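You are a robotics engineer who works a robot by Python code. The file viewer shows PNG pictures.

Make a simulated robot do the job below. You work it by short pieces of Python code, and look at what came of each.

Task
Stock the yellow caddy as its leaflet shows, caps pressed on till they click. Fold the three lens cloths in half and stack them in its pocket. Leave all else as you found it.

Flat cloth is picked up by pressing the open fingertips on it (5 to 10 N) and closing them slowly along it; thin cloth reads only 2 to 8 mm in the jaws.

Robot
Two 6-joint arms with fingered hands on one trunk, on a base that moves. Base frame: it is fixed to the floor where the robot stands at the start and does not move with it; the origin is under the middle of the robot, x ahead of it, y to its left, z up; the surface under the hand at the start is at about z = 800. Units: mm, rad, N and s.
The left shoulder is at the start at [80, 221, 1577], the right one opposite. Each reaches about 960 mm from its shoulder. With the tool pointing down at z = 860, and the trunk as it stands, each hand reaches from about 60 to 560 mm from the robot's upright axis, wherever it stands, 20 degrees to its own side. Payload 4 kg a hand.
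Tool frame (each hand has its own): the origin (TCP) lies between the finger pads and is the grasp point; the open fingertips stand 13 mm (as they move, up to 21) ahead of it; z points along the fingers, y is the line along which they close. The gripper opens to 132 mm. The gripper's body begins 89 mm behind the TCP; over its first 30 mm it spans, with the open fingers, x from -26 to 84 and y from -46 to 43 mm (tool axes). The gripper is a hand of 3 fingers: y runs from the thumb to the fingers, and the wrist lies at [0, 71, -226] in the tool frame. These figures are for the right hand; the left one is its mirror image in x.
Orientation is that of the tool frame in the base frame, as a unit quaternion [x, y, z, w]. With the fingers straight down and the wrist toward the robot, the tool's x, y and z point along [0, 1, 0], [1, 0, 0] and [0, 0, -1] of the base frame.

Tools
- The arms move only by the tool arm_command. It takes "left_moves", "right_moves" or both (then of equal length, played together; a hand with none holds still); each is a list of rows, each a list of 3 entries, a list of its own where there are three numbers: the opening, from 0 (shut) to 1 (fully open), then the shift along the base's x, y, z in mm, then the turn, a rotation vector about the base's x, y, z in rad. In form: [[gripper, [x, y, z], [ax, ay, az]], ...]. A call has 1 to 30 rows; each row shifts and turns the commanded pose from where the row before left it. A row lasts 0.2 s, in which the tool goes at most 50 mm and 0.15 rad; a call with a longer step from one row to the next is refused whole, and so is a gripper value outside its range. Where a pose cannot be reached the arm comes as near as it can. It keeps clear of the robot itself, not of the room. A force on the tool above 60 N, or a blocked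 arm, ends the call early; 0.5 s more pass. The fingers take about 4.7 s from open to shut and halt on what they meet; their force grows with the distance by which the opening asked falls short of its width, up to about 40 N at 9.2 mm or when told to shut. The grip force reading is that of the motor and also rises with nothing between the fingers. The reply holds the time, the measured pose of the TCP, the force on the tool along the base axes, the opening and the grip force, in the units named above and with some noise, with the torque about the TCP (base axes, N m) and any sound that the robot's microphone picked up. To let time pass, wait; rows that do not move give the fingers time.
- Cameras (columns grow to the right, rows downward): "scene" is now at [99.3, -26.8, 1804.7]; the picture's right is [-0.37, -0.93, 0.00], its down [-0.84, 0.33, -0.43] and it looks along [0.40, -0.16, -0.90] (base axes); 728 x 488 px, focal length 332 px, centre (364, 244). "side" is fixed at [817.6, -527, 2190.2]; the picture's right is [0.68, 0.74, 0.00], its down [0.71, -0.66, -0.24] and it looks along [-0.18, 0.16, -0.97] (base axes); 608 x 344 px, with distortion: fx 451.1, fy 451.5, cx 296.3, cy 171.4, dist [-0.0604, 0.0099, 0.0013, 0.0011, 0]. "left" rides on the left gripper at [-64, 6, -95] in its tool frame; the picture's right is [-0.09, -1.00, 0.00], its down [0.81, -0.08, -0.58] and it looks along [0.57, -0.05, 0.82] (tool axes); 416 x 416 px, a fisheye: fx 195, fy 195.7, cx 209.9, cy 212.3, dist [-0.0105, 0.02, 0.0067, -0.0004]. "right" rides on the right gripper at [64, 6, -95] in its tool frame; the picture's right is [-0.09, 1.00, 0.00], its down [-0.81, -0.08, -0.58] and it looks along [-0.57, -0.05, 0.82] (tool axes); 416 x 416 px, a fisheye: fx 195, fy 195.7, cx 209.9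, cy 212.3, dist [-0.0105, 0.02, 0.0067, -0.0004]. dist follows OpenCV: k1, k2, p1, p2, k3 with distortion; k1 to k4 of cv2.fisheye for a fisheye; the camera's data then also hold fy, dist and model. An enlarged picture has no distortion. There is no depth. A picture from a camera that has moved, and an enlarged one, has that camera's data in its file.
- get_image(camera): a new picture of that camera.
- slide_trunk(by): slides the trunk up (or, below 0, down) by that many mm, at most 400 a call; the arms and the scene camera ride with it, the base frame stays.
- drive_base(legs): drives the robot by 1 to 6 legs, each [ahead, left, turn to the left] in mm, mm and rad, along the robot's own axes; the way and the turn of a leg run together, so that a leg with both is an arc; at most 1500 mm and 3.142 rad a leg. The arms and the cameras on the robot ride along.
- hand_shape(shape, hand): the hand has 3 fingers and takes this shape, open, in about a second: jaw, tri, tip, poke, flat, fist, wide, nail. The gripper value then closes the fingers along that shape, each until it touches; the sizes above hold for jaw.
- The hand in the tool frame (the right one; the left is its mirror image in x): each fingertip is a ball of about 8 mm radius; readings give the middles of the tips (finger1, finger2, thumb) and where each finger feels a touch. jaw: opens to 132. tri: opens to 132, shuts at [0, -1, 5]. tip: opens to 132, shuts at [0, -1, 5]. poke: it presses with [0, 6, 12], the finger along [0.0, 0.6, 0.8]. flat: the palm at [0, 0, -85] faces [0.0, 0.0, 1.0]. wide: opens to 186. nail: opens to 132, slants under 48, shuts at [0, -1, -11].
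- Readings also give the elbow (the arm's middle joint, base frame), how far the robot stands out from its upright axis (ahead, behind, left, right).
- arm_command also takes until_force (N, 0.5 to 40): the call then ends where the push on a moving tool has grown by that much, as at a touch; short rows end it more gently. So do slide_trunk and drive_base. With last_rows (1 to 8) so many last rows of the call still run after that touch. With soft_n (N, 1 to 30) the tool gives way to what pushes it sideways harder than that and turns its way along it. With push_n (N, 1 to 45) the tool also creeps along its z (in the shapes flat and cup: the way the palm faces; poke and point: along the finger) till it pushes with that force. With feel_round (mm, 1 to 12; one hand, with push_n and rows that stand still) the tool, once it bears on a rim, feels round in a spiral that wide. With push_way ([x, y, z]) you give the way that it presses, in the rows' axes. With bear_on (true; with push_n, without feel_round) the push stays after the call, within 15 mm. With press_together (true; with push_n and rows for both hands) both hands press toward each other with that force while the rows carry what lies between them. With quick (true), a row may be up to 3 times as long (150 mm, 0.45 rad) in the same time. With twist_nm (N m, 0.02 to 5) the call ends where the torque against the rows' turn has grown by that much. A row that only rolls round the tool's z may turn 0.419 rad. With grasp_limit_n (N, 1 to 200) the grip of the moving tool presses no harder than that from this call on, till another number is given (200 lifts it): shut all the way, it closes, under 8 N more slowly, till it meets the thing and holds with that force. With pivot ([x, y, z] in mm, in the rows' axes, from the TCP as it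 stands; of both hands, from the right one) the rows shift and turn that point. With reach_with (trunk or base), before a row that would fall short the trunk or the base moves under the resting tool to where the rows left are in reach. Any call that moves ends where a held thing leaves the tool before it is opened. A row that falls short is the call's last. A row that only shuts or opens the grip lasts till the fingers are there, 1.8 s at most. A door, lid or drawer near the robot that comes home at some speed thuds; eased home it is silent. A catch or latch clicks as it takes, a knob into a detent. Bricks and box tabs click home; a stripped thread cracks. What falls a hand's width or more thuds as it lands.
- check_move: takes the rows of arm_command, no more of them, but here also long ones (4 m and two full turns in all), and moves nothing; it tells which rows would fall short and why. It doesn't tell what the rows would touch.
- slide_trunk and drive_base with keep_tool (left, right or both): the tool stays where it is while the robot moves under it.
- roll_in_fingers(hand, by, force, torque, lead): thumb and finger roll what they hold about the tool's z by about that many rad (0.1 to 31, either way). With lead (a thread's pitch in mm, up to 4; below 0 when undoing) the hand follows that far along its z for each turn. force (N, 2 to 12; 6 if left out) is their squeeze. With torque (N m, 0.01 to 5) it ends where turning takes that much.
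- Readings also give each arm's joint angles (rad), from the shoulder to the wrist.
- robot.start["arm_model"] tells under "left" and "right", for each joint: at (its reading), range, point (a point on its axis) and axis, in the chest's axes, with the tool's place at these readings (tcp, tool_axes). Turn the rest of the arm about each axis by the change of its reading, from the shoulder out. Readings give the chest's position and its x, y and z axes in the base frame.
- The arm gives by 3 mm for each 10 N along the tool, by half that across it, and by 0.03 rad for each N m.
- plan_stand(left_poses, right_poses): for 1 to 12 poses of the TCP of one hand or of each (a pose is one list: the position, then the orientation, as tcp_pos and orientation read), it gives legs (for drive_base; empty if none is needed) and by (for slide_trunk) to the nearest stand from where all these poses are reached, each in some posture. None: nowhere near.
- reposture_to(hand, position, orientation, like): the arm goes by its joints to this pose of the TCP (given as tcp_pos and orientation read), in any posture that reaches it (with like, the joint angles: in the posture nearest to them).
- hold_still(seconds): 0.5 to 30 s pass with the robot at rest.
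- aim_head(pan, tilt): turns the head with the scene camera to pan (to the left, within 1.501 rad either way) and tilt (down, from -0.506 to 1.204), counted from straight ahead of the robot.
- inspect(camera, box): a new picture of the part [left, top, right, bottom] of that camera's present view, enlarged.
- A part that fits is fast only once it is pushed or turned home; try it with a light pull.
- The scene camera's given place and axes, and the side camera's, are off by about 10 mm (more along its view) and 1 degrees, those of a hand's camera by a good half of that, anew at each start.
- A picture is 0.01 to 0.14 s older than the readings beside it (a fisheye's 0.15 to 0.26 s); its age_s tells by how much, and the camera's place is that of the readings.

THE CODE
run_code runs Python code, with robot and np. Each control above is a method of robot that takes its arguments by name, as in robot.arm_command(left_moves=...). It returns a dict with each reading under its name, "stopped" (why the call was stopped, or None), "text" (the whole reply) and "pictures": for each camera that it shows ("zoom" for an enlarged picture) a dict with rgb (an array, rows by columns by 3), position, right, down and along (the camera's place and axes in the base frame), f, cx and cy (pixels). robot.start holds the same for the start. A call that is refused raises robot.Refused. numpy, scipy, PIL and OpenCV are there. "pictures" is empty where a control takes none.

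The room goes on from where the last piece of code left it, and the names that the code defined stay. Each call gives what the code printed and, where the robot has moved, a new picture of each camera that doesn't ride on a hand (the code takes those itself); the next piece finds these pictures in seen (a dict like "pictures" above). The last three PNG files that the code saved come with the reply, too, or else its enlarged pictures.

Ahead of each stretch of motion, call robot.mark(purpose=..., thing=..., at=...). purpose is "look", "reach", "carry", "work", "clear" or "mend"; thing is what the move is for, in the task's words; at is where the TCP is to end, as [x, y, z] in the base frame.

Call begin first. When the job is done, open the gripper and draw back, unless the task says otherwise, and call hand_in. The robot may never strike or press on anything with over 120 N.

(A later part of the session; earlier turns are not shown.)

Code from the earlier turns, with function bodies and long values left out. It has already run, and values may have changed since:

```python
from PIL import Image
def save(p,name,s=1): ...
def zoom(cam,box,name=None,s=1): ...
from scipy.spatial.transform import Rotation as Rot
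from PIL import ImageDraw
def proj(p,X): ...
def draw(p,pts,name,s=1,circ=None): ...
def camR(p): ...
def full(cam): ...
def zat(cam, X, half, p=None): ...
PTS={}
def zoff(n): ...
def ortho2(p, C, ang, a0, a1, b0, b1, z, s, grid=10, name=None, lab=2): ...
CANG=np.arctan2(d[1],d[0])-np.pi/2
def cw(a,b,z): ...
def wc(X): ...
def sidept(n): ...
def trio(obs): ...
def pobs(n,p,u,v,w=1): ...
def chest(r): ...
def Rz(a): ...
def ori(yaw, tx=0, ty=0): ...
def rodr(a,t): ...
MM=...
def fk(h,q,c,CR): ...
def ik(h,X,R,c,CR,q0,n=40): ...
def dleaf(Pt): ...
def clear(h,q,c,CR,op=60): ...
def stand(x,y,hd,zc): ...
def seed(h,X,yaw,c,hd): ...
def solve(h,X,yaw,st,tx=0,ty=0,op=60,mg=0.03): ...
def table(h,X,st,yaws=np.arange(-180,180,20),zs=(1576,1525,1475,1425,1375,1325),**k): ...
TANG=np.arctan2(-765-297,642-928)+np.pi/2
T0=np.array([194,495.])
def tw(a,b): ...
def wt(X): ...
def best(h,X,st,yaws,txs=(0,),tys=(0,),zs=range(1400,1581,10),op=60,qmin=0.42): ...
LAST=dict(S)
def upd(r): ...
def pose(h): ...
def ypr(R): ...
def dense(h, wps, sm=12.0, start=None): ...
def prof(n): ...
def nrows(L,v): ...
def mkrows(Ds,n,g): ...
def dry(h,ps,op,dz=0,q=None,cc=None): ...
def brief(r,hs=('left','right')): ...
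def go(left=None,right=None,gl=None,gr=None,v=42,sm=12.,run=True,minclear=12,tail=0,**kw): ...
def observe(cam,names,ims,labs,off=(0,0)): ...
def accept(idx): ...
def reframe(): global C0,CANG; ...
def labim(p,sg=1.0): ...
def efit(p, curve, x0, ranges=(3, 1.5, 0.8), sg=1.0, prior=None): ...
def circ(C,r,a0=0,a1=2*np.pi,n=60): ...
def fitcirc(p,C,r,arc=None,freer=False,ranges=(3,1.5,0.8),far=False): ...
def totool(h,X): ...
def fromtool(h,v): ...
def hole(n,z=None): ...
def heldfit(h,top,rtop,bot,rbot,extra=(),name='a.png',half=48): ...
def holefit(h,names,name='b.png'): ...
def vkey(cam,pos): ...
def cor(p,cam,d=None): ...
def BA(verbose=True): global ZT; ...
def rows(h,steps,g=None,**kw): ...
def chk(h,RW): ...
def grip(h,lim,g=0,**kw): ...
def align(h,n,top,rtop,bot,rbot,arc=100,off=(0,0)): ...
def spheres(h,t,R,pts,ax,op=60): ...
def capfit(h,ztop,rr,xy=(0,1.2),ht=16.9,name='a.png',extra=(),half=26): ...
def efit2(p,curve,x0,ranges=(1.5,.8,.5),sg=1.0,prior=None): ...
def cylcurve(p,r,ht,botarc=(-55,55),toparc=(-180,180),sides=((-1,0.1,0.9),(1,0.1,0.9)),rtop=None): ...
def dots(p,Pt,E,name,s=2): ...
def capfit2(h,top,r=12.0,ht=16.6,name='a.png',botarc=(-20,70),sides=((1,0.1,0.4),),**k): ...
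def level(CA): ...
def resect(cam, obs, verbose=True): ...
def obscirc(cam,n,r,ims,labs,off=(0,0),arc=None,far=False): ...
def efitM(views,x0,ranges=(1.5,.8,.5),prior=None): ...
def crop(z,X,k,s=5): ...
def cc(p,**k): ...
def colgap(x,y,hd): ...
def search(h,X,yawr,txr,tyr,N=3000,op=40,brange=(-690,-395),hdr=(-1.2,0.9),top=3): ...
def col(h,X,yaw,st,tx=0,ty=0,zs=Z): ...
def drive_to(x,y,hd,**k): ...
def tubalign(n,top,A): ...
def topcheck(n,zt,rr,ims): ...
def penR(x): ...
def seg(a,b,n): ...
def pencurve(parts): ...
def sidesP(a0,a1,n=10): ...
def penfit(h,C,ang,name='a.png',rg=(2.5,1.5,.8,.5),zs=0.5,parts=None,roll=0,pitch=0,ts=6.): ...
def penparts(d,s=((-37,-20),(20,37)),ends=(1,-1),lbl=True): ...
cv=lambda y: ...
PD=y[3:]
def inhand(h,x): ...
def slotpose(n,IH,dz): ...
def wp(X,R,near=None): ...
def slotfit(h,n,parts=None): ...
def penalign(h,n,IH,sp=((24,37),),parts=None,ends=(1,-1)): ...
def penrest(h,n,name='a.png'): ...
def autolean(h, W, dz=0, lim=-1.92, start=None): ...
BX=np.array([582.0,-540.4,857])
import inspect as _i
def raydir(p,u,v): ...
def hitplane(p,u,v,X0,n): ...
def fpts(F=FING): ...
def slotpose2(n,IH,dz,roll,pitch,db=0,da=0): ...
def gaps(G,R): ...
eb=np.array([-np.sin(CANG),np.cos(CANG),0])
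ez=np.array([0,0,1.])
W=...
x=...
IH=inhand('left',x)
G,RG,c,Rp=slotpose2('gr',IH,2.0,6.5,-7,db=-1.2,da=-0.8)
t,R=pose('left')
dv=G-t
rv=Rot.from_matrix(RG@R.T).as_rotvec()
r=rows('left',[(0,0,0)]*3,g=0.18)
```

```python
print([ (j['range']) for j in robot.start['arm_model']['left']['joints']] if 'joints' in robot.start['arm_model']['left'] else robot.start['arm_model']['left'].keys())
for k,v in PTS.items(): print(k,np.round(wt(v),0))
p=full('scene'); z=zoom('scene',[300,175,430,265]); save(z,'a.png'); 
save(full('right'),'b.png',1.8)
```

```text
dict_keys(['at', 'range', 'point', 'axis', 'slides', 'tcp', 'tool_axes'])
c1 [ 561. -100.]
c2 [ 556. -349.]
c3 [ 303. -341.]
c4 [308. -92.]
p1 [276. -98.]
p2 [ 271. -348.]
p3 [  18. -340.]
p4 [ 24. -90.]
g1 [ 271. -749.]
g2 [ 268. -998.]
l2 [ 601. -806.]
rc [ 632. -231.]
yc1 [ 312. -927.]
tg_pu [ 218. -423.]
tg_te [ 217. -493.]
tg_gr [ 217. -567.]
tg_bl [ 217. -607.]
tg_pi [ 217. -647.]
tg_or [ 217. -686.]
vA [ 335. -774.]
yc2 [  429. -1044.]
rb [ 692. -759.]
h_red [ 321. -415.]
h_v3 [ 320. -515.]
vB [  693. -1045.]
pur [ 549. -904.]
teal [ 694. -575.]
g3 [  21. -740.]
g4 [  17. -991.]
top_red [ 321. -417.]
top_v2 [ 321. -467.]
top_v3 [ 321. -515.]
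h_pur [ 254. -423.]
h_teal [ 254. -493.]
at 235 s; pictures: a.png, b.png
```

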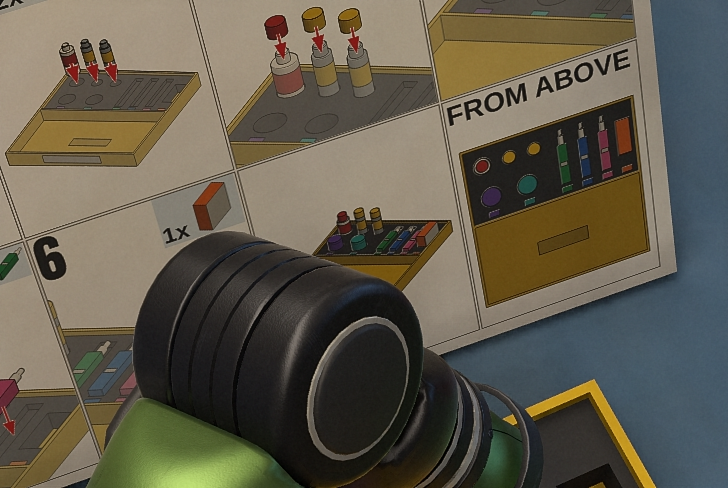

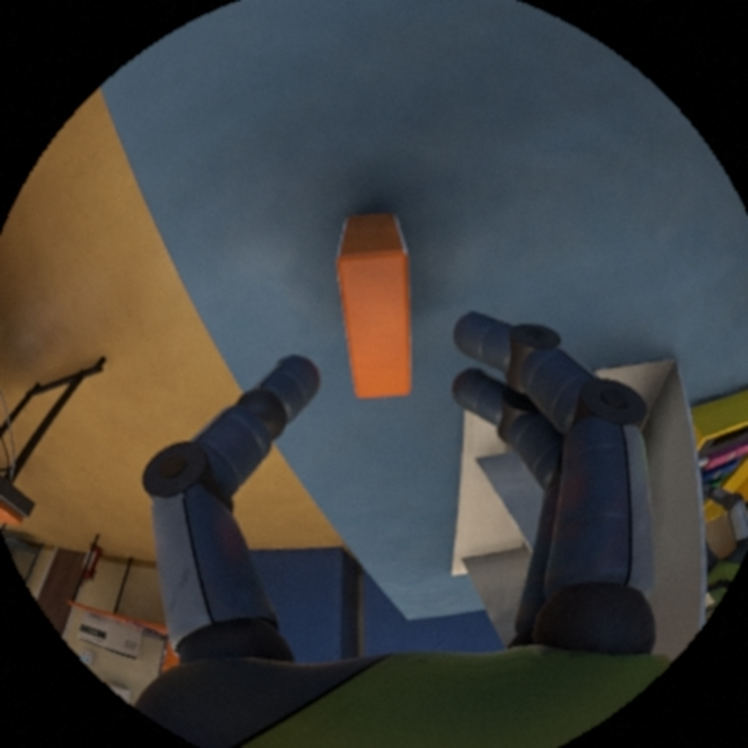

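```python
print(MM['left']['rg'].round(2).tolist())
TA=np.degrees(TANG)
def T3(a,b,z): return np.r_[tw(a,b),z]
def st(a,b,dh=0): return (*tw(a,b),TANG+dh)
def feas(h,X,yaw,S,zc,tx=0,ty=0):
    r=solve(h,X,np.radians(yaw),(*S,zc),np.radians(tx),np.radians(ty),40); return r
pts={'pinkL':('left',147,-119,814),'pinkR':('right',147,-319,814),'creamL':('left',432,-121,814),'creamR':('right',432,-321,814),
'pinkLu':('left',147,-119,975),'pinkRu':('right',147,-319,975),'creamLu':('left',380,-121,960),'creamRu':('right',380,-321,960),
'pkLu':('left',60,-445,975),'pkRu':('right',60,-645,975),'pkL':('left',155,-445,830),'pkR':('right',155,-645,830)}
for yaw in (TA,TA+180):
  for a0 in (-100,-200,-260):
    print('yaw',round(yaw),'stand a',a0)
    for zc in (1576,1525,1475,1425):
        o=[]
        for k,(h,a,b,z) in pts.items():
            r=feas(h,T3(a,b,z),yaw,st(a0,-410),zc); o.append(k+':'+('--' if r is None else '%.1f/%.1f'%(r[0][5],r[0][6])))
        print(zc,' '.join(o))
```

```text
[[-1.87, 1.87], [-1.15, 2.16], [0.0, 0.0], [0.03, 2.57], [-2.86, 2.86], [-2.01, 2.01], [-3.0, 3.0]]
yaw -15 stand a -100
1576 pinkL:-1.9/-0.3 pinkR:-1.6/0.8 creamL:-- creamR:-- pinkLu:-- pinkRu:-- creamLu:-- creamRu:-- pkLu:-- pkRu:-- pkL:-1.7/0.8 pkR:-1.9/-0.1
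1525 pinkL:-- pinkR:-1.8/0.9 creamL:-- creamR:-- pinkLu:-- pinkRu:-- creamLu:-- creamRu:-- pkLu:-- pkRu:-- pkL:-1.9/0.8 pkR:--
1475 pinkL:-- pinkR:-1.9/1.0 creamL:-- creamR:-- pinkLu:-- pinkRu:-- creamLu:-- creamRu:-- pkLu:-- pkRu:-- pkL:-- pkR:--
1425 pinkL:-- pinkR:-- creamL:-- creamR:-- pinkLu:-- pinkRu:-- creamLu:-- creamRu:-- pkLu:-- pkRu:-- pkL:-- pkR:--
yaw -15 stand a -200
1576 pinkL:-1.9/-0.2 pinkR:-1.6/0.6 creamL:-- creamR:-- pinkLu:-- pinkRu:-- creamLu:-- creamRu:-- pkLu:-- pkRu:-- pkL:-1.8/0.6 pkR:-1.9/-0.0
1525 pinkL:-- pinkR:-1.8/0.7 creamL:-- creamR:-- pinkLu:-- pinkRu:-- creamLu:-- creamRu:-- pkLu:-- pkRu:-- pkL:-1.9/0.7 pkR:--
1475 pinkL:-- pinkR:-2.0/0.8 creamL:-- creamR:-- pinkLu:-- pinkRu:-- creamLu:-- creamRu:-- pkLu:-- pkRu:-- pkL:-- pkR:--
1425 pinkL:-- pinkR:-- creamL:-- creamR:-- pinkLu:-- pinkRu:-- creamLu:-- creamRu:-- pkLu:-- pkRu:-- pkL:-- pkR:--
yaw -15 stand a -260
1576 pinkL:-1.8/-0.2 pinkR:-- creamL:-- creamR:-- pinkLu:-- pinkRu:-- creamLu:-- creamRu:-- pkLu:-- pkRu:-- pkL:-1.7/0.5 pkR:-1.9/-0.0
1525 pinkL:-- pinkR:-1.7/0.6 creamL:-- creamR:-- pinkLu:-- pinkRu:-- creamLu:-- creamRu:-- pkLu:-- pkRu:-- pkL:-1.9/0.6 pkR:--
1475 pinkL:-- pinkR:-1.9/0.7 creamL:-- creamR:-- pinkLu:-- pinkRu:-- creamLu:-- creamRu:-- pkLu:-- pkRu:-- pkL:-- pkR:--
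1425 pinkL:-- pinkR:-- creamL:-- creamR:-- pinkLu:-- pinkRu:-- creamLu:-- creamRu:-- pkLu:-- pkRu:-- pkL:-- pkR:--
yaw 165 stand a -100
1576 pinkL:-0.6/2.0 pinkR:-1.1/-1.5 creamL:-0.5/2.8 creamR:-- pinkLu:-0.9/2.3 pinkRu:-1.5/-1.9 creamLu:-1.0/2.9 creamRu:-1.1/-2.3 pkLu:-1.6/-1.6 pkRu:-1.0/1.8 pkL:-1.1/-1.6 pkR:-0.4/2.8
1525 pinkL:-0.7/2.1 pinkR:-1.2/-1.7 creamL:-0.7/2.9 creamR:-0.7/-2.1 pinkLu:-1.1/2.4 pinkRu:-1.6/-2.0 creamLu:-1.1/2.9 creamRu:-1.2/-2.3 pkLu:-1.7/-1.7 pkRu:-1.1/1.9 pkL:-1.2/-1.8 pkR:-0.5/2.9
1475 pinkL:-0.8/2.2 pinkR:-1.3/-1.8 creamL:-0.8/2.9 creamR:-0.9/-2.2 pinkLu:-1.2/2.5 pinkRu:-1.7/-2.1 creamLu:-1.3/2.9 creamRu:-1.4/-2.4 pkLu:-1.8/-1.9 pkRu:-- pkL:-1.3/-1.9 pkR:-0.7/2.9
1425 pinkL:-0.9/2.3 pinkR:-1.4/-1.9 creamL:-1.0/2.9 creamR:-1.0/-2.3 pinkLu:-- pinkRu:-1.8/-2.2 creamLu:-1.4/3.0 creamRu:-1.5/-2.5 pkLu:-2.0/-2.0 pkRu:-- pkL:-1.4/-1.9 pkR:-0.8/3.0
yaw 165 stand a -200
1576 pinkL:-0.5/2.5 pinkR:-0.9/-1.7 creamL:-- creamR:-- pinkLu:-1.0/2.7 pinkRu:-1.3/-2.1 creamLu:-0.9/2.9 creamRu:-0.9/-2.3 pkLu:-1.4/-1.9 pkRu:-0.8/3.0 pkL:-0.9/-1.9 pkR:--
1525 pinkL:-0.7/2.6 pinkR:-1.0/-1.9 creamL:-0.5/2.9 creamR:-- pinkLu:-1.1/2.8 pinkRu:-1.4/-2.2 creamLu:-1.1/3.0 creamRu:-1.1/-2.4 pkLu:-1.5/-2.0 pkRu:-- pkL:-1.0/-2.0 pkR:--
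1475 pinkL:-0.8/2.7 pinkR:-1.2/-2.0 creamL:-0.7/2.9 creamR:-- pinkLu:-1.3/2.8 pinkRu:-1.6/-2.2 creamLu:-- creamRu:-1.2/-2.5 pkLu:-1.6/-2.1 pkRu:-- pkL:-1.1/-2.1 pkR:--
1425 pinkL:-0.9/2.7 pinkR:-1.3/-2.1 creamL:-0.9/3.0 creamR:-0.8/-2.3 pinkLu:-1.4/2.8 pinkRu:-1.7/-2.3 creamLu:-- creamRu:-1.3/-2.5 pkLu:-1.8/-2.2 pkRu:-- pkL:-1.3/-2.2 pkR:--
yaw 165 stand a -260
1576 pinkL:-0.5/2.6 pinkR:-0.8/-1.8 creamL:-- creamR:-- pinkLu:-1.0/2.8 pinkRu:-1.2/-2.2 creamLu:-0.9/3.0 creamRu:-0.8/-2.3 pkLu:-1.3/-2.1 pkRu:-- pkL:-0.8/-2.0 pkR:--
1525 pinkL:-0.7/2.7 pinkR:-1.0/-2.0 creamL:-- creamR:-- pinkLu:-1.1/2.9 pinkRu:-1.4/-2.3 creamLu:-- creamRu:-1.0/-2.4 pkLu:-1.4/-2.2 pkRu:-- pkL:-0.9/-2.1 pkR:--
1475 pinkL:-0.8/2.8 pinkR:-1.1/-2.1 creamL:-0.6/2.9 creamR:-- pinkLu:-1.3/2.9 pinkRu:-1.5/-2.3 creamLu:-- creamRu:-1.1/-2.5 pkLu:-1.6/-2.3 pkRu:-- pkL:-1.1/-2.2 pkR:--
1425 pinkL:-1.0/2.8 pinkR:-1.2/-2.2 creamL:-0.8/3.0 creamR:-- pinkLu:-1.5/2.9 pinkRu:-1.6/-2.4 creamLu:-- creamRu:-1.2/-2.6 pkLu:-1.7/-2.4 pkRu:-- pkL:-1.2/-2.3 pkR:--
at 235 s; pictures: none, as the robot has not moved
```

```python
ps=full('side')
ims=[]
for bx in ([170,265,250,310],[390,155,470,200],[60,60,160,117],[180,0,300,68]):
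    z=cor(zoom('side',bx),'side'); ims.append(z)
def leg(a,b,w=20): return [np.array([T3(a+sa*w,b+sb*w,zz) for sa,sb in((1,1),(1,-1),(-1,-1),(-1,1),(1,1))]) for zz in (0,400,760)]
L=leg(720,-1060)+leg(720,-40)+leg(40,-1060)+leg(40,-40)
out=[]
for i,z in enumerate(ims):
    I=Image.fromarray(np.clip(np.asarray(z['rgb']).astype(float)*1.8,0,255).astype(np.uint8)); D=ImageDraw.Draw(I)
    for l in L: D.line([tuple(q) for q in proj(z,l)],fill=(0,255,255))
    out.append(np.asarray(I))
save(np.vstack([np.hstack(out[:2]),np.hstack(out[2:])]),'a.png')
print(LAST['stands out'])
```

```text
[760.0, 290.0, 320.0, 530.0]
at 235 s; pictures: a.png
```

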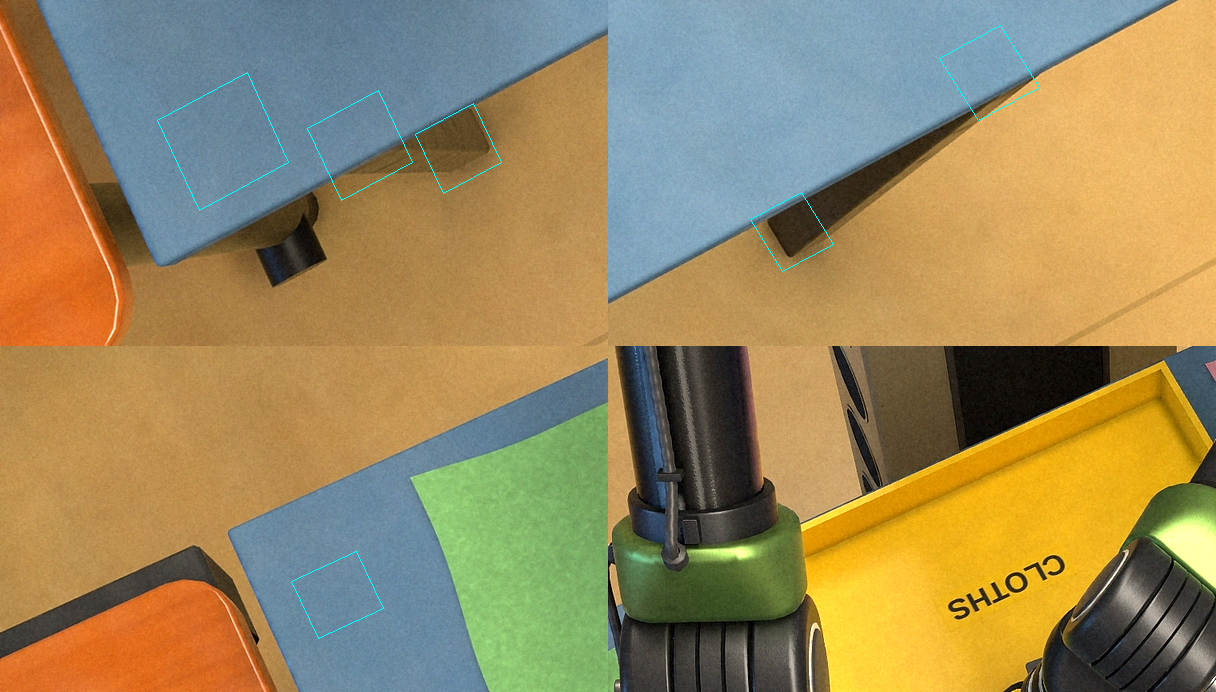

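```python
YB=TA-180
def rep(S,zc,pp):
    o=[]
    for k,(h,a,b,z,*yy) in pp.items():
        r=feas(h,T3(a,b,z),yy[0] if yy else YB,S,zc); o.append(k+':'+('--' if r is None else 'j2 %.1f j4 %.2f j6 %.1f j7 %.2f c%d'%(r[0][1],r[0][3],r[0][5],r[0][6],r[1][0])))
    print(zc,' | '.join(o))
for S,pp in [(st(-200,-280),{'pL':('left',147,-119,814),'pR':('right',147,-319,814),'pLu':('left',147,-119,975),'pRu':('right',147,-319,975)}),
             (st(-200,-280),{'cL':('left',432,-121,814),'cR':('right',432,-321,814),'cLu':('left',330,-121,975),'box':('right',286,-686,860,-105),'boxu':('right',286,-686,930,-105)}),
             (st(-200,-500),{'kLu':('left',60,-445,975),'kRu':('right',60,-645,975),'kL':('left',155,-445,830),'kR':('right',155,-645,830)})]:
    for zc in (1525,1500,1475,1450): rep(S,zc,pp)
    print()
```

```text
1525 pL:j2 -0.4 j4 1.72 j6 -0.7 j7 -2.66 c332 | pR:j2 -0.3 j4 1.60 j6 -0.9 j7 -2.11 c229 | pLu:j2 -0.5 j4 2.23 j6 -1.1 j7 -2.81 c381 | pRu:j2 -0.3 j4 2.11 j6 -1.3 j7 -2.38 c293
1500 pL:j2 -0.4 j4 1.81 j6 -0.7 j7 -2.69 c332 | pR:j2 -0.3 j4 1.69 j6 -1.0 j7 -2.16 c229 | pLu:j2 -0.5 j4 2.30 j6 -1.2 j7 -2.83 c381 | pRu:j2 -0.3 j4 2.17 j6 -1.4 j7 -2.42 c293
1475 pL:j2 -0.5 j4 1.89 j6 -0.8 j7 -2.72 c332 | pR:j2 -0.3 j4 1.78 j6 -1.0 j7 -2.21 c229 | pLu:j2 -0.5 j4 2.37 j6 -1.2 j7 -2.85 c381 | pRu:j2 -0.3 j4 2.23 j6 -1.4 j7 -2.45 c293
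1450 pL:j2 -0.5 j4 1.98 j6 -0.9 j7 -2.74 c332 | pR:j2 -0.3 j4 1.86 j6 -1.1 j7 -2.25 c229 | pLu:j2 -0.4 j4 2.43 j6 -1.3 j7 -2.86 c381 | pRu:j2 -0.2 j4 2.29 j6 -1.5 j7 -2.49 c293

1525 cL:j2 0.4 j4 0.84 j6 -0.5 j7 -2.91 c216 | cR:j2 0.5 j4 0.60 j6 -0.5 j7 -2.44 c37 | cLu:j2 0.0 j4 1.81 j6 -1.1 j7 -2.97 c278 | box:j2 0.3 j4 1.10 j6 -1.8 j7 1.02 c111 | boxu:j2 0.3 j4 1.36 j6 -2.0 j7 1.15 c145
1500 cL:j2 0.3 j4 0.98 j6 -0.6 j7 -2.93 c216 | cR:j2 0.5 j4 0.80 j6 -0.6 j7 -2.54 c37 | cLu:-- | box:j2 0.3 j4 1.20 j6 -1.9 j7 1.07 c111 | boxu:--
1475 cL:j2 0.3 j4 1.09 j6 -0.7 j7 -2.95 c216 | cR:j2 0.4 j4 0.94 j6 -0.7 j7 -2.60 c37 | cLu:-- | box:j2 0.3 j4 1.29 j6 -1.9 j7 1.12 c111 | boxu:--
1450 cL:j2 0.3 j4 1.20 j6 -0.8 j7 -2.97 c216 | cR:j2 0.4 j4 1.06 j6 -0.8 j7 -2.64 c37 | cLu:-- | box:-- | boxu:--

1525 kLu:j2 -0.5 j4 2.24 j6 -1.4 j7 -2.14 c359 | kRu:j2 -0.7 j4 2.34 j6 -1.1 j7 -2.44 c346 | kL:j2 -0.3 j4 1.67 j6 -0.9 j7 -2.22 c213 | kR:j2 -0.4 j4 1.75 j6 -0.7 j7 -2.60 c199
1500 kLu:j2 -0.5 j4 2.31 j6 -1.4 j7 -2.18 c359 | kRu:j2 -0.7 j4 2.41 j6 -1.2 j7 -2.47 c346 | kL:j2 -0.3 j4 1.76 j6 -1.0 j7 -2.26 c213 | kR:j2 -0.4 j4 1.84 j6 -0.8 j7 -2.63 c199
1475 kLu:j2 -0.5 j4 2.38 j6 -1.5 j7 -2.23 c359 | kRu:j2 -0.7 j4 2.48 j6 -1.2 j7 -2.50 c346 | kL:j2 -0.3 j4 1.84 j6 -1.0 j7 -2.31 c213 | kR:j2 -0.4 j4 1.92 j6 -0.9 j7 -2.66 c199
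1450 kLu:j2 -0.5 j4 2.44 j6 -1.6 j7 -2.27 c359 | kRu:-- | kL:j2 -0.3 j4 1.92 j6 -1.1 j7 -2.34 c213 | kR:j2 -0.4 j4 2.00 j6 -0.9 j7 -2.69 c199
at 235 s; pictures: none, as the robot has not moved
```

```python
tl,Rl=pose('left'); tr,Rr=pose('right'); print(LAST['right_joint angles'],BX)
wl=wp(tl+ez*48-eb*6,Rl); GB=np.array([BX[0],BX[1],851.])+Rr[:,2]*0; GB[:2]+= -Rr[:2,2]*5
wr=wp(GB,Rr,near=-203); print(wl,wr)
robot.mark(purpose='reach',thing='reel cleaner box',at=[float(v) for v in GB])
r=go(left=[wl],right=[wr],v=20,tail=2)
p=full('right'); z=zat('right',BX,55)
def boxlines(C,ang,L=69.5,Wd=25,H=57):
    Rb=Rz(np.radians(ang)); q=lambda a,b,c: C+Rb@[a*L/2,b*Wd/2,-c*H]
    return [np.array([q(1,1,c),q(1,-1,c),q(-1,-1,c),q(-1,1,c),q(1,1,c)]) for c in(0,1)]
draw(z,boxlines(BX,67),'a.png',1)
```

```text
[0.405, 0.572, 0.0, 1.131, 0.326, -1.075, 2.793] [ 582.  -540.4  857. ]
(array([ 327.61714116, -137.58744831,  902.1       ]), np.float64(63.77795853512622), np.float64(-9.545623403047484), np.float64(6.58421508799801)) (array([ 581.81446325, -540.89568774,  851.        ]), np.float64(-202.60808293971562), np.float64(-0.22192187945432398), np.float64(-6.072355483780025))
left rows 4 unreached [] clear 102 sph 13 j6min -1.67 j4min 1.76 qend [-0.86  0.14  0.    1.83  0.46 -1.67  2.45]
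right rows 4 unreached [] clear 41 sph 2 j6min -1.04 j4min 0.98 qend [ 0.4   0.6   0.    0.98  0.35 -0.96  2.75]
left [ 327.2 -137.7  902.2] ypr [62.9 -9.5  6.5] F [1.0, 0.4, 0.0] T [-0.09, 0.14, 0.0] w 22.9 gf 0.0 q [-0.87, 0.13, 0.0, 1.85, 0.46, -1.67, 2.45]
right [ 581.8 -541.5  851.4] ypr [157.4  -0.2  -6.1] F [-0.3, -0.1, 0.6] T [0.01, -0.01, 0.0] w 47.7 gf 0.1 q [0.4, 0.58, 0.0, 1.01, 0.35, -0.97, 2.75]
t 236.3 chest [64.0, 79.3, 1400.3] base [59.3, 80.4, -0.312] ['left_mean force: [0.8, 0.49, 0.12]', 'right_mean force: [-0.3, -0.38, 0.39]', "left joints allow a turn about the tool's z of: [0.698, -0.524]", "right joints allow a turn about the tool's z of: [0.175, -1.047]"]
at 236 s; pictures: scene, side, a.png
```

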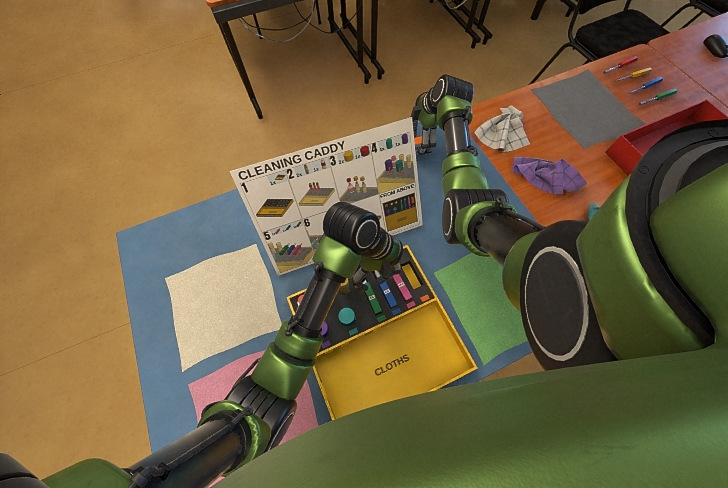

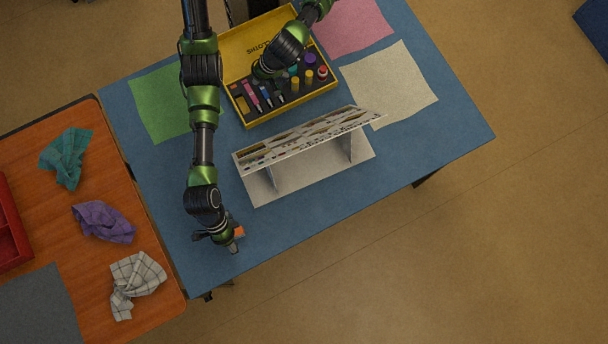

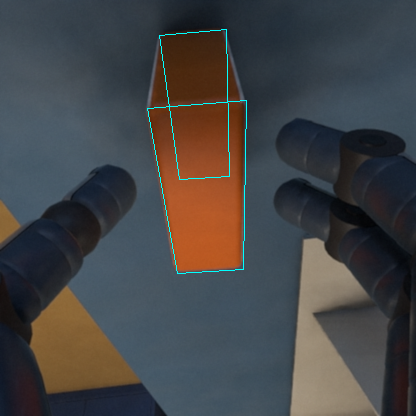

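```python
r=grip('right',8); r=rows('right',[(0,0,0)]*2)
def boxcurve(x):
    # x: top centre, yaw, roll, pitch
    return pencurve([seg((-30,12.5,0),(-22,12.5,0),6),seg((22,12.5,0),(32,12.5,0),8),seg((-30,-12.5,0),(-14,-12.5,0),8),seg((14,-12.5,0),(32,-12.5,0),8),seg((34.75,-9,0),(34.75,9,0),8),seg((-34.75,-9,0),(-34.75,9,0),8)])(x)
z=zat('right',BX,55); draw(z,boxlines(BX,67),'a.png',2); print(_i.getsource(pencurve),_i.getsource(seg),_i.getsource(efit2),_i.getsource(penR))
```

```text
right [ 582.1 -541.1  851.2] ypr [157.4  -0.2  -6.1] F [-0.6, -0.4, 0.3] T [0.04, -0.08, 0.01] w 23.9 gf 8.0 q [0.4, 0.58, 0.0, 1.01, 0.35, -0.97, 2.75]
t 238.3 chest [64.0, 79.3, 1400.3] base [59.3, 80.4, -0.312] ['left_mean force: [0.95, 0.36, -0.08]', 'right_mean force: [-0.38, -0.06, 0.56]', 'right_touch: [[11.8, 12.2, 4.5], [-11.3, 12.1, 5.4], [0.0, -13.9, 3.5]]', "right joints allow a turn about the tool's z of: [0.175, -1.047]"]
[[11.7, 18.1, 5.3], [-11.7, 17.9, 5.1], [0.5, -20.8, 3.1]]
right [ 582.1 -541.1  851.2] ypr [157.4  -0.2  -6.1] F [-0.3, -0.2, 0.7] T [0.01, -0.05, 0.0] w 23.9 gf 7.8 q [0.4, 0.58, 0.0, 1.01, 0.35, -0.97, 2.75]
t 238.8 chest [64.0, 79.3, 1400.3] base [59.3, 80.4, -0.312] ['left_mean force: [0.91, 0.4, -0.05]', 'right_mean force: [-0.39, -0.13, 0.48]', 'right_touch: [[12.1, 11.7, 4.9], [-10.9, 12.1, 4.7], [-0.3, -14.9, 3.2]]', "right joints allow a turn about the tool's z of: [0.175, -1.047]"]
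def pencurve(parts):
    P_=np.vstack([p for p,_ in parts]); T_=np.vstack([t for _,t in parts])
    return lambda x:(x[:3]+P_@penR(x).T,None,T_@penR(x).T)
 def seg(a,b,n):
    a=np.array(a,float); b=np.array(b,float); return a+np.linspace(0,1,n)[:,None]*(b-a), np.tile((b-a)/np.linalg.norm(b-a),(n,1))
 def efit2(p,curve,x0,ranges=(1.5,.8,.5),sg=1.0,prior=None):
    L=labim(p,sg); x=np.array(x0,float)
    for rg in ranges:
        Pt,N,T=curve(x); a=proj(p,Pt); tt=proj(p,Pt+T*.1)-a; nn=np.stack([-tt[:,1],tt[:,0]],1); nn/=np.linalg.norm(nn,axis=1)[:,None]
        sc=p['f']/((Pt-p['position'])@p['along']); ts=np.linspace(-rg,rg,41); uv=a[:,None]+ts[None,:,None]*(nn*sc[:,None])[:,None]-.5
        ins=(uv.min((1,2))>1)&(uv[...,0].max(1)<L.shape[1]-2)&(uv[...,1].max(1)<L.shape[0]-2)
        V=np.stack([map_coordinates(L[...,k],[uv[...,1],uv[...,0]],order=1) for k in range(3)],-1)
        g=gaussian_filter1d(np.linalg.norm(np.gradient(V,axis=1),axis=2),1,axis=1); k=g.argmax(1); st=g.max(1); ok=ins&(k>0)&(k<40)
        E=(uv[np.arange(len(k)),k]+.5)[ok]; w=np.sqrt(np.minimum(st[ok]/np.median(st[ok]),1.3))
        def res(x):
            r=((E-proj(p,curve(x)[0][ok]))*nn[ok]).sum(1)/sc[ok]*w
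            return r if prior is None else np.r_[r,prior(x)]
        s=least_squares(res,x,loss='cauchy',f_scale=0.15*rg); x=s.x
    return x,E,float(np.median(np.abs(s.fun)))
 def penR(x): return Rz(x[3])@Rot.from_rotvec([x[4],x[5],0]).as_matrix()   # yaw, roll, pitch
at 239 s; pictures: scene, side, a.png
```

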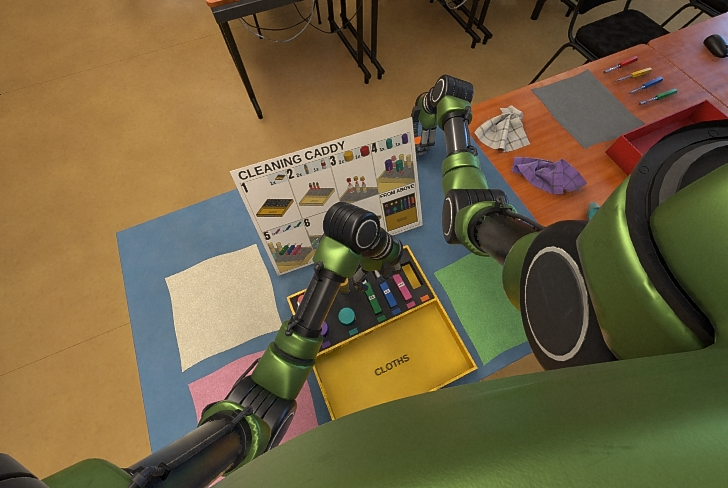

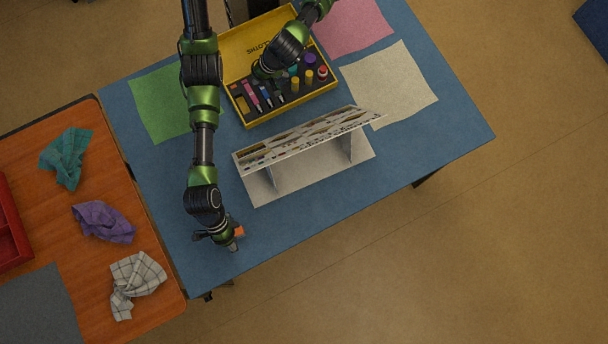

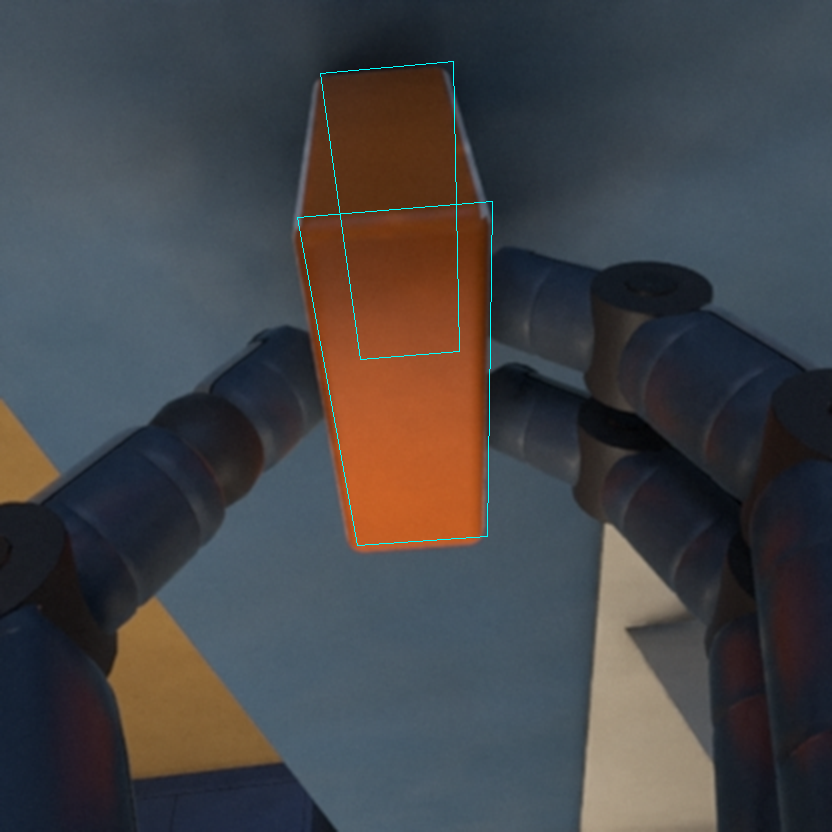

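```python
x=np.r_[BX+[0.7,-0.6,0],np.radians(67),0,0]
x,E,e=efit2(z,boxcurve,x,ranges=(2,1.2,.7),prior=lambda y:[(y[2]-857)*1,y[4]*20,y[5]*20]); print(x[:3].round(1),np.degrees(x[3:]).round(1),e); xb=x.copy(); IHB=inhand('right',x)
SP=st(-215,-272); ZC=1482
rep(SP,ZC,{'cL':('left',432,-121,814),'cR':('right',432,-321,814),'cLu':('left',330,-121,975),'box':('right',286,-686,860,75),'boxu':('right',286,-686,930,75)})
print(wt(pose('right')[0]),wt(pose('left')[0]),wt(LAST['robot x, y, heading']))
Wr=[(T3(640,-903,875),-202,0,-6),(T3(560,-925,885),-180,0,-3),(T3(400,-935,885),-140,-6,0)]
_=go(right=Wr,run=False)
```

```text
[ 583.3 -539.7  858. ] [66.5 -0.2  0.4] 0.05885215257649492
1482 cL:j2 0.4 j4 0.98 j6 -0.7 j7 -2.92 c216 | cR:j2 0.5 j4 0.83 j6 -0.7 j7 -2.60 c37 | cLu:j2 0.1 j4 1.86 j6 -1.3 j7 -2.97 c278 | box:j2 0.2 j4 1.43 j6 -1.4 j7 -1.80 c125 | boxu:j2 0.2 j4 1.63 j6 -1.6 j7 -1.93 c158
[ 644.17474387 -899.53527967] [ 293.19616466 -576.48994703] [ -22.25403804 -435.36422429]
right rows 12 unreached [] clear 44 sph 2 j6min -1.93 j4min 1.02 qend [ 0.72  0.22  0.    1.68  0.63 -1.93  1.63]
check: every row is in reach
right fingertips at the last pose, as now bent (base frame): [[331.0, -532.0, 882.0], [315.0, -514.0, 882.0], [353.0, -498.0, 880.0]]
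at 239 s; pictures: scene, side
```

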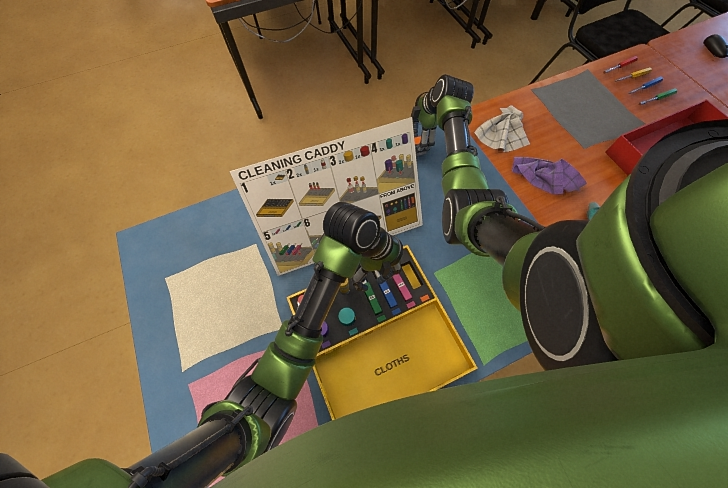

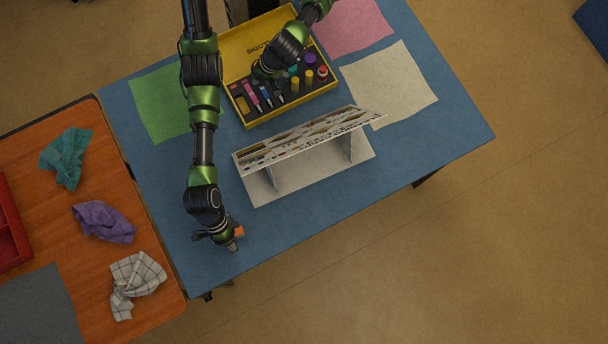

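```python
robot.mark(purpose='carry',thing='reel cleaner box',at=[float(v) for v in cw(68,-262.8,859)])
r=go(right=Wr,v=40)
if not r.get('stopped'):
    r=upd(robot.slide_trunk(by=float(ZC-LAST['chest position'][2]))); brief(r)
    r=drive_to(*SP)
print(wt(pose('right')[0]),wt(pose('left')[0]),wt(LAST['robot x, y, heading']))
save(full('left'),'a.png',1.6); save(full('right'),'b.png',1.6)
```

```text
right rows 12 unreached [] clear 44 sph 2 j6min -1.93 j4min 1.02 qend [ 0.72  0.22  0.    1.68  0.63 -1.93  1.63]
check: every row is in reach
right fingertips at the last pose, as now bent (base frame): [[331.0, -532.0, 882.0], [315.0, -514.0, 882.0], [353.0, -498.0, 880.0]]
right [ 336.7 -511.5  885.2] ypr [-140.1   -5.5    0.2] F [0.9, 0.2, -0.1] T [-0.04, 0.16, 0.01] w 23.9 gf 8.0 q [0.72, 0.21, 0.0, 1.7, 0.64, -1.93, 1.63]
t 241.8 chest [63.0, 79.5, 1400.3] base [59.3, 80.4, -0.312] ['right_touch: [[12.4, 12.1, 5.1], [-11.4, 11.7, 5.2], [0.3, -14.3, 3.8]]', "right joints allow a turn about the tool's z of: [1.396, 0.0]"]
left [ 327.7 -137.5  983.8] ypr [62.9 -9.5  6.7] F [0.8, 0.2, 0.3] T [-0.05, 0.09, 0.01] w 22.9 gf 0.0 q [-0.87, 0.14, 0.0, 1.84, 0.46, -1.67, 2.45]
right [ 336.9 -510.9  966.2] ypr [-1.403e+02 -5.600e+00  1.000e-01] F [0.3, -0.8, 0.1] T [0.13, 0.06, 0.01] w 23.9 gf 7.4 q [0.72, 0.21, 0.0, 1.7, 0.64, -1.93, 1.63]
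t 243.4 chest [63.1, 79.4, 1482.7] base [59.3, 80.4, -0.312] ['right_touch: [[12.8, 12.0, 4.7], [-10.9, 12.1, 4.7], [0.4, -14.0, 2.3]]']
leg [-196.7  158.6] 0.049
left [196.3  82.9 984.7] ypr [65.5 -9.5  6.5] F [0.7, 0.1, 0.3] T [-0.03, 0.09, -0.02] w 22.9 gf 0.0 q [-0.87, 0.13, 0.0, 1.84, 0.46, -1.67, 2.45]
right [ 223.2 -289.6  967.9] ypr [-137.6   -5.6    0.2] F [0.1, -0.7, -0.4] T [0.13, 0.04, 0.01] w 23.9 gf 7.7 q [0.72, 0.21, 0.0, 1.7, 0.64, -1.93, 1.63]
t 245.8 chest [-77.6, 288.6, 1482.7] base [-79.8, 288.7, -0.269] ['right_touch: [[11.9, 12.5, 5.4], [-10.7, 12.3, 5.2], [0.8, -14.2, 3.8]]']
[ 232.22182069 -750.01521718] [ 109.38281849 -397.32492877] [-210.73480586 -270.40150074]
at 246 s; pictures: scene, side, a.png, b.png
```

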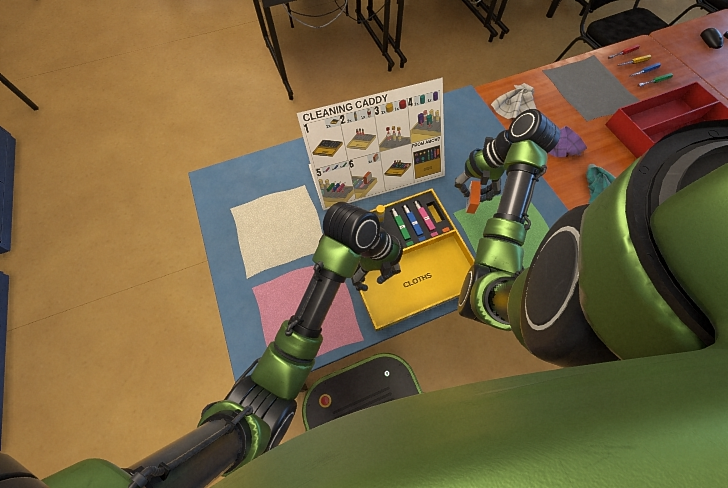

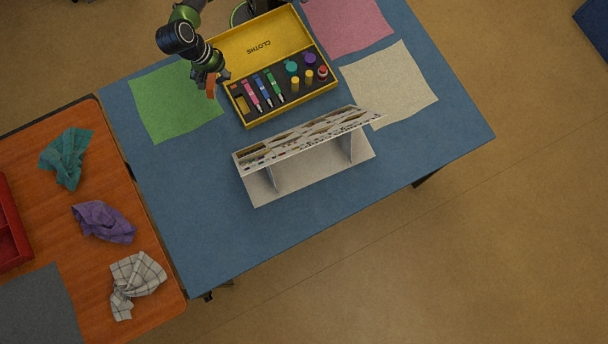

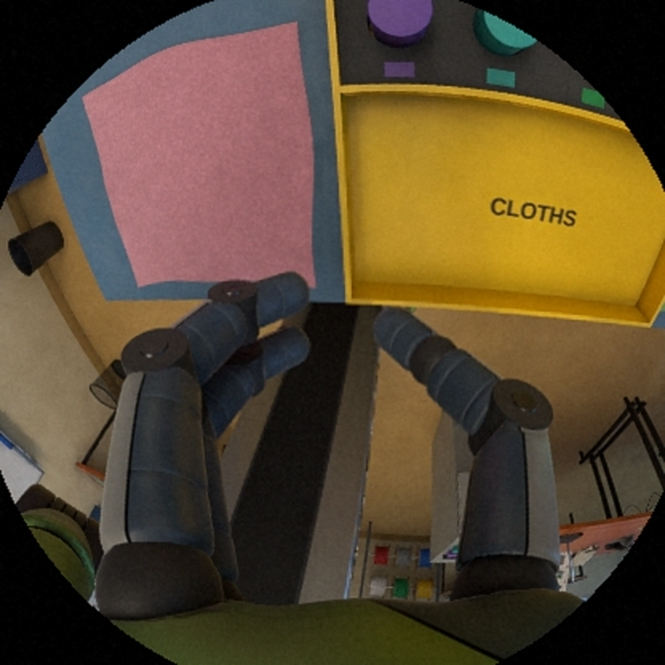

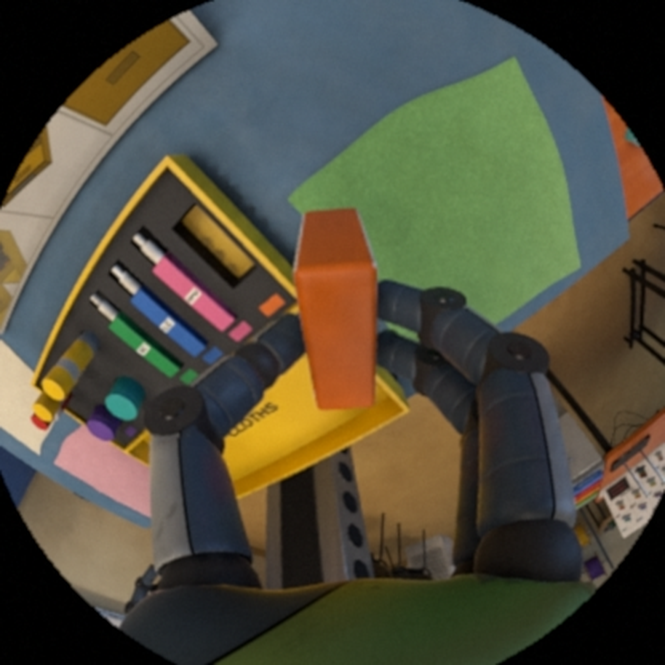

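```python
pl=full('left'); pr=full('right'); psc=full('scene')
TO=np.r_[T0,0]
a=ortho2(pl,TO,TANG,-10,300,-720,-60,801,1.6,grid=50,lab=1); b=ortho2(pr,TO,TANG,-10,380,-1030,-560,801,1.6,grid=50,lab=1)
save(a,'a.png'); save(b,'b.png')
def boxpose(IH,dz,flip=0):
    Rp=Rz(CANG+np.pi*flip); R=Rp@IH[1].T; X=cw(68,-262.8,808+57.7+dz); return X-R@IH[0],R
S=tuple(LAST['robot x, y, heading'])
for fl in (0,1):
    for dz in (0,35,60):
        G,R=boxpose(IHB,dz,fl); w=wp(G,R)
        print(fl,dz,G.round(0),np.round(w[1:],1),[None if r is None else r[0].round(2).tolist() for r in [feas('right',G,w[1],S,zc,w[2],w[3]) for zc in (1482,1520)]])
```

```text
0 0 [ 289. -241.  859.] [75.6 -0.4 -6.5] [[0.31, 0.07, 0.0, 1.53, -0.64, -1.31, -1.77], [0.31, 0.08, 0.0, 1.4, -0.66, -1.21, -1.7]]
0 35 [ 289. -241.  894.] [75.6 -0.4 -6.5] [[0.31, 0.07, 0.0, 1.63, -0.63, -1.39, -1.84], [0.31, 0.07, 0.0, 1.52, -0.64, -1.3, -1.77]]
0 60 [ 289. -241.  919.] [75.6 -0.4 -6.5] [[0.31, 0.07, 0.0, 1.7, -0.62, -1.45, -1.88], [0.31, 0.07, 0.0, 1.59, -0.63, -1.36, -1.81]]
1 0 [ 292. -243.  859.] [-104.4   -0.4   -6.5] [[0.53, 0.39, 0.0, 1.09, 0.56, -1.91, 1.14], [0.53, 0.43, 0.0, 0.91, 0.54, -1.8, 1.07]]
1 35 [ 292. -243.  894.] [-104.4   -0.4   -6.5] [None, [0.53, 0.4, 0.0, 1.07, 0.56, -1.91, 1.13]]
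1 60 [ 292. -243.  919.] [-104.4   -0.4   -6.5] [None, [0.53, 0.38, 0.0, 1.17, 0.57, -1.97, 1.18]]
at 246 s; pictures: a.png, b.png
```

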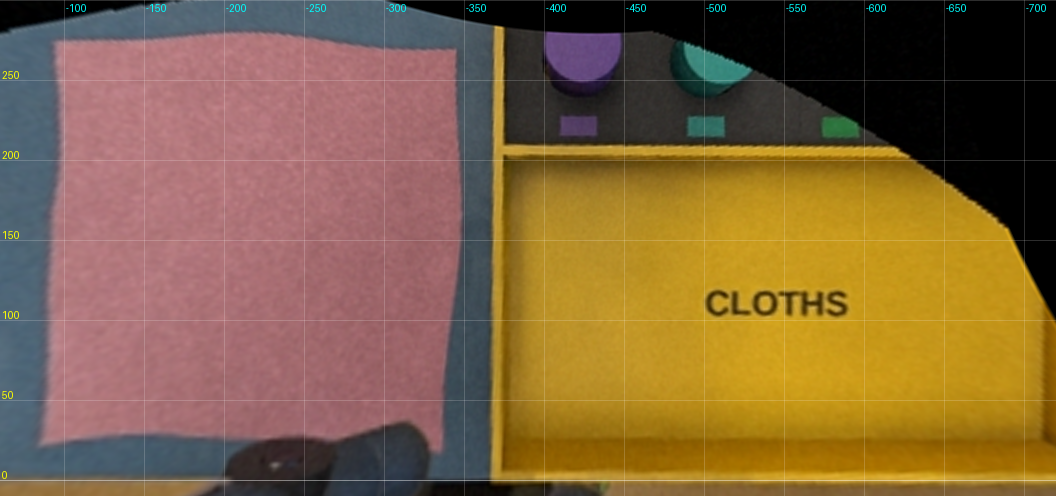

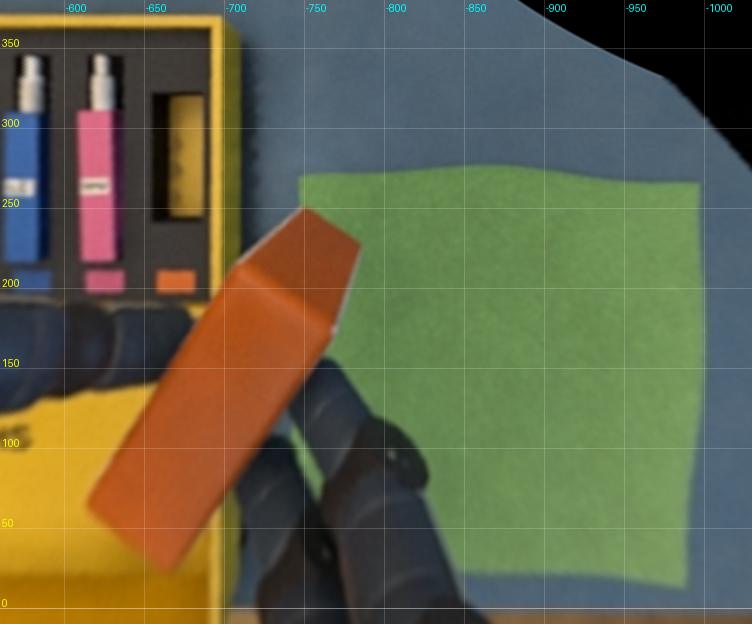

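```python
G,RG=boxpose(IHB,33,0); w=wp(G,RG)
Wr=autolean('right',[(T3(255,-745,955),-90,-10,0),(T3(275,-735,945),-40,-10,0),(T3(285,-715,935),10,-6,-3),(T3(286,-690,925),60,0,-6),(G+ez*14,)+w[1:],w])
Wl=autolean('left',[(T3(150,-350,950),25,-12,4),(T3(190,-290,915),-20,-12,0),(T3(205,-225,895),-70,-10,0),(T3(195,-170,880),-120,-4,0),(T3(170,-135,868),-165,0,0),(T3(150,-117,852),YB,0,0)])
RW=go(left=Wl,right=Wr,gl=lambda u:0.18+0.22*min(1,u*2),v=44,run=False)
n=len(RW['left']); print(n)
print(robot.check_move(left_moves=RW['left'][:30],right_moves=RW['right'][:30])['text'][:600])
def merge(R_,k=2):
    o=[]
    for i in range(0,len(R_),k):
        q=R_[i:i+k]; rot=Rot.identity()
        for a in q: rot=Rot.from_rotvec(a[2])*rot
        o.append([q[-1][0],np.sum([a[1] for a in q],0).tolist(),rot.as_rotvec().tolist()])
    return o
print(robot.check_move(left_moves=merge(RW['left']),right_moves=merge(RW['right']))['text'][:600])
```

```text
[(-90, -36), (-40, -36), (10, -26), (60, 0), (76, 0), (76, 0)]
[(25, -26), (-20, -32), (-70, -30), (-120, -4), (-165, 0), (-195, 0)]
left rows 36 unreached [] clear 249 sph 17 j6min -1.95 j4min 1.73 qend [-0.31 -0.42  0.    1.96 -0.26 -0.89 -2.73]
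right rows 36 unreached [4, 5] clear 143 sph 17 j6min -2.01 j4min 1.59 qend [ 0.31  0.08  0.    1.61 -0.63 -1.38 -1.83]
36
every row is in reach
left fingertips at the last pose, as now bent (base frame): [[302.0, 319.0, 863.0], [310.0, 297.0, 863.0], [345.0, 322.0, 865.0]]
right fingertips at the last pose, as now bent (base frame): [[293.0, -231.0, 922.0], [311.0, -247.0, 924.0], [276.0, -268.0, 921.0]]
every row is in reach
left fingertips at the last pose, as now bent (base frame): [[293.0, 359.0, 846.0], [287.0, 336.0, 846.0], [329.0, 337.0, 848.0]]
right fingertips at the last pose, as now bent (base frame): [[284.0, -221.0, 884.0], [307.0, -227.0, 887.0], [285.0, -262.0, 887.0]]
at 246 s; pictures: scene, side
```

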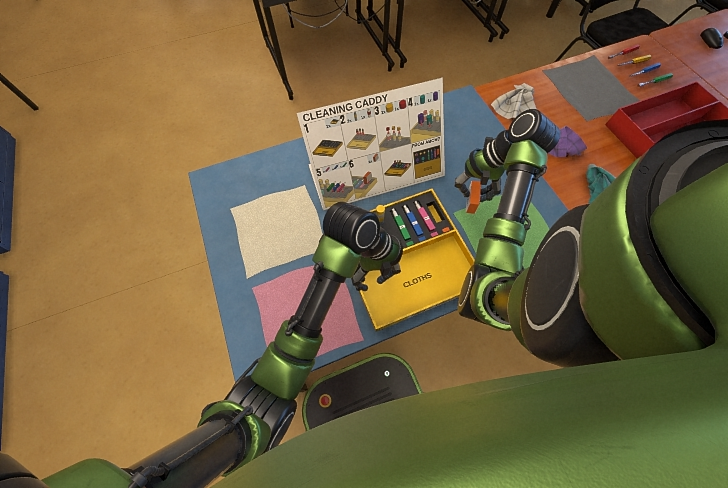

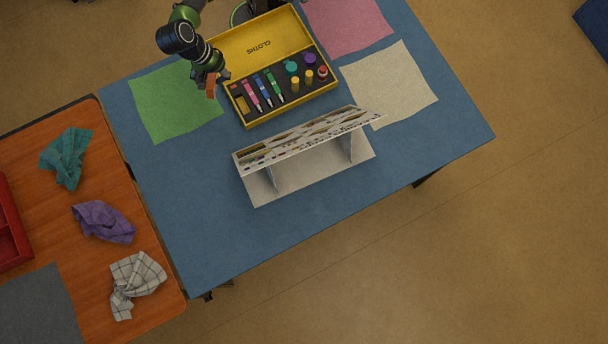

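```python
Wr=[(T3(240,-748,945),-120,-20,0),(T3(255,-745,925),-85,-29,0),(T3(272,-735,918),-40,-29,0),(T3(285,-715,915),10,-21,-3),(T3(286,-692,914),55,-4,-6),(G+ez*12,72,0,-6.5),w]
Wl=[(T3(150,-350,945),25,-25,4),(T3(190,-290,905),-20,-30,0),(T3(205,-225,888),-70,-27,0),(T3(190,-165,878),-125,-4,0)]
RW=go(left=Wl,right=Wr,gl=lambda u:0.18+0.22*min(1,u*2),v=48,run=False)
print(max(np.linalg.norm(q[2]) for h in RW for q in RW[h]),len(RW['left']))
```

```text
left rows 28 unreached [] clear 244 sph 17 j6min -1.95 j4min 1.72 qend [-0.5  -0.1   0.    1.78 -0.63 -1.76 -1.51]
right rows 28 unreached [] clear 138 sph 17 j6min -1.98 j4min 1.54 qend [ 0.31  0.08  0.    1.61 -0.63 -1.38 -1.83]
check: every row is in reach
left fingertips at the last pose, as now bent (base frame): [[314.0, 275.0, 873.0], [333.0, 261.0, 873.0], [347.0, 302.0, 872.0]]
right fingertips at the last pose, as now bent (base frame): [[283.0, -222.0, 884.0], [307.0, -228.0, 887.0], [285.0, -262.0, 888.0]]
0.15787118420029334 28
at 246 s; pictures: scene, side
```

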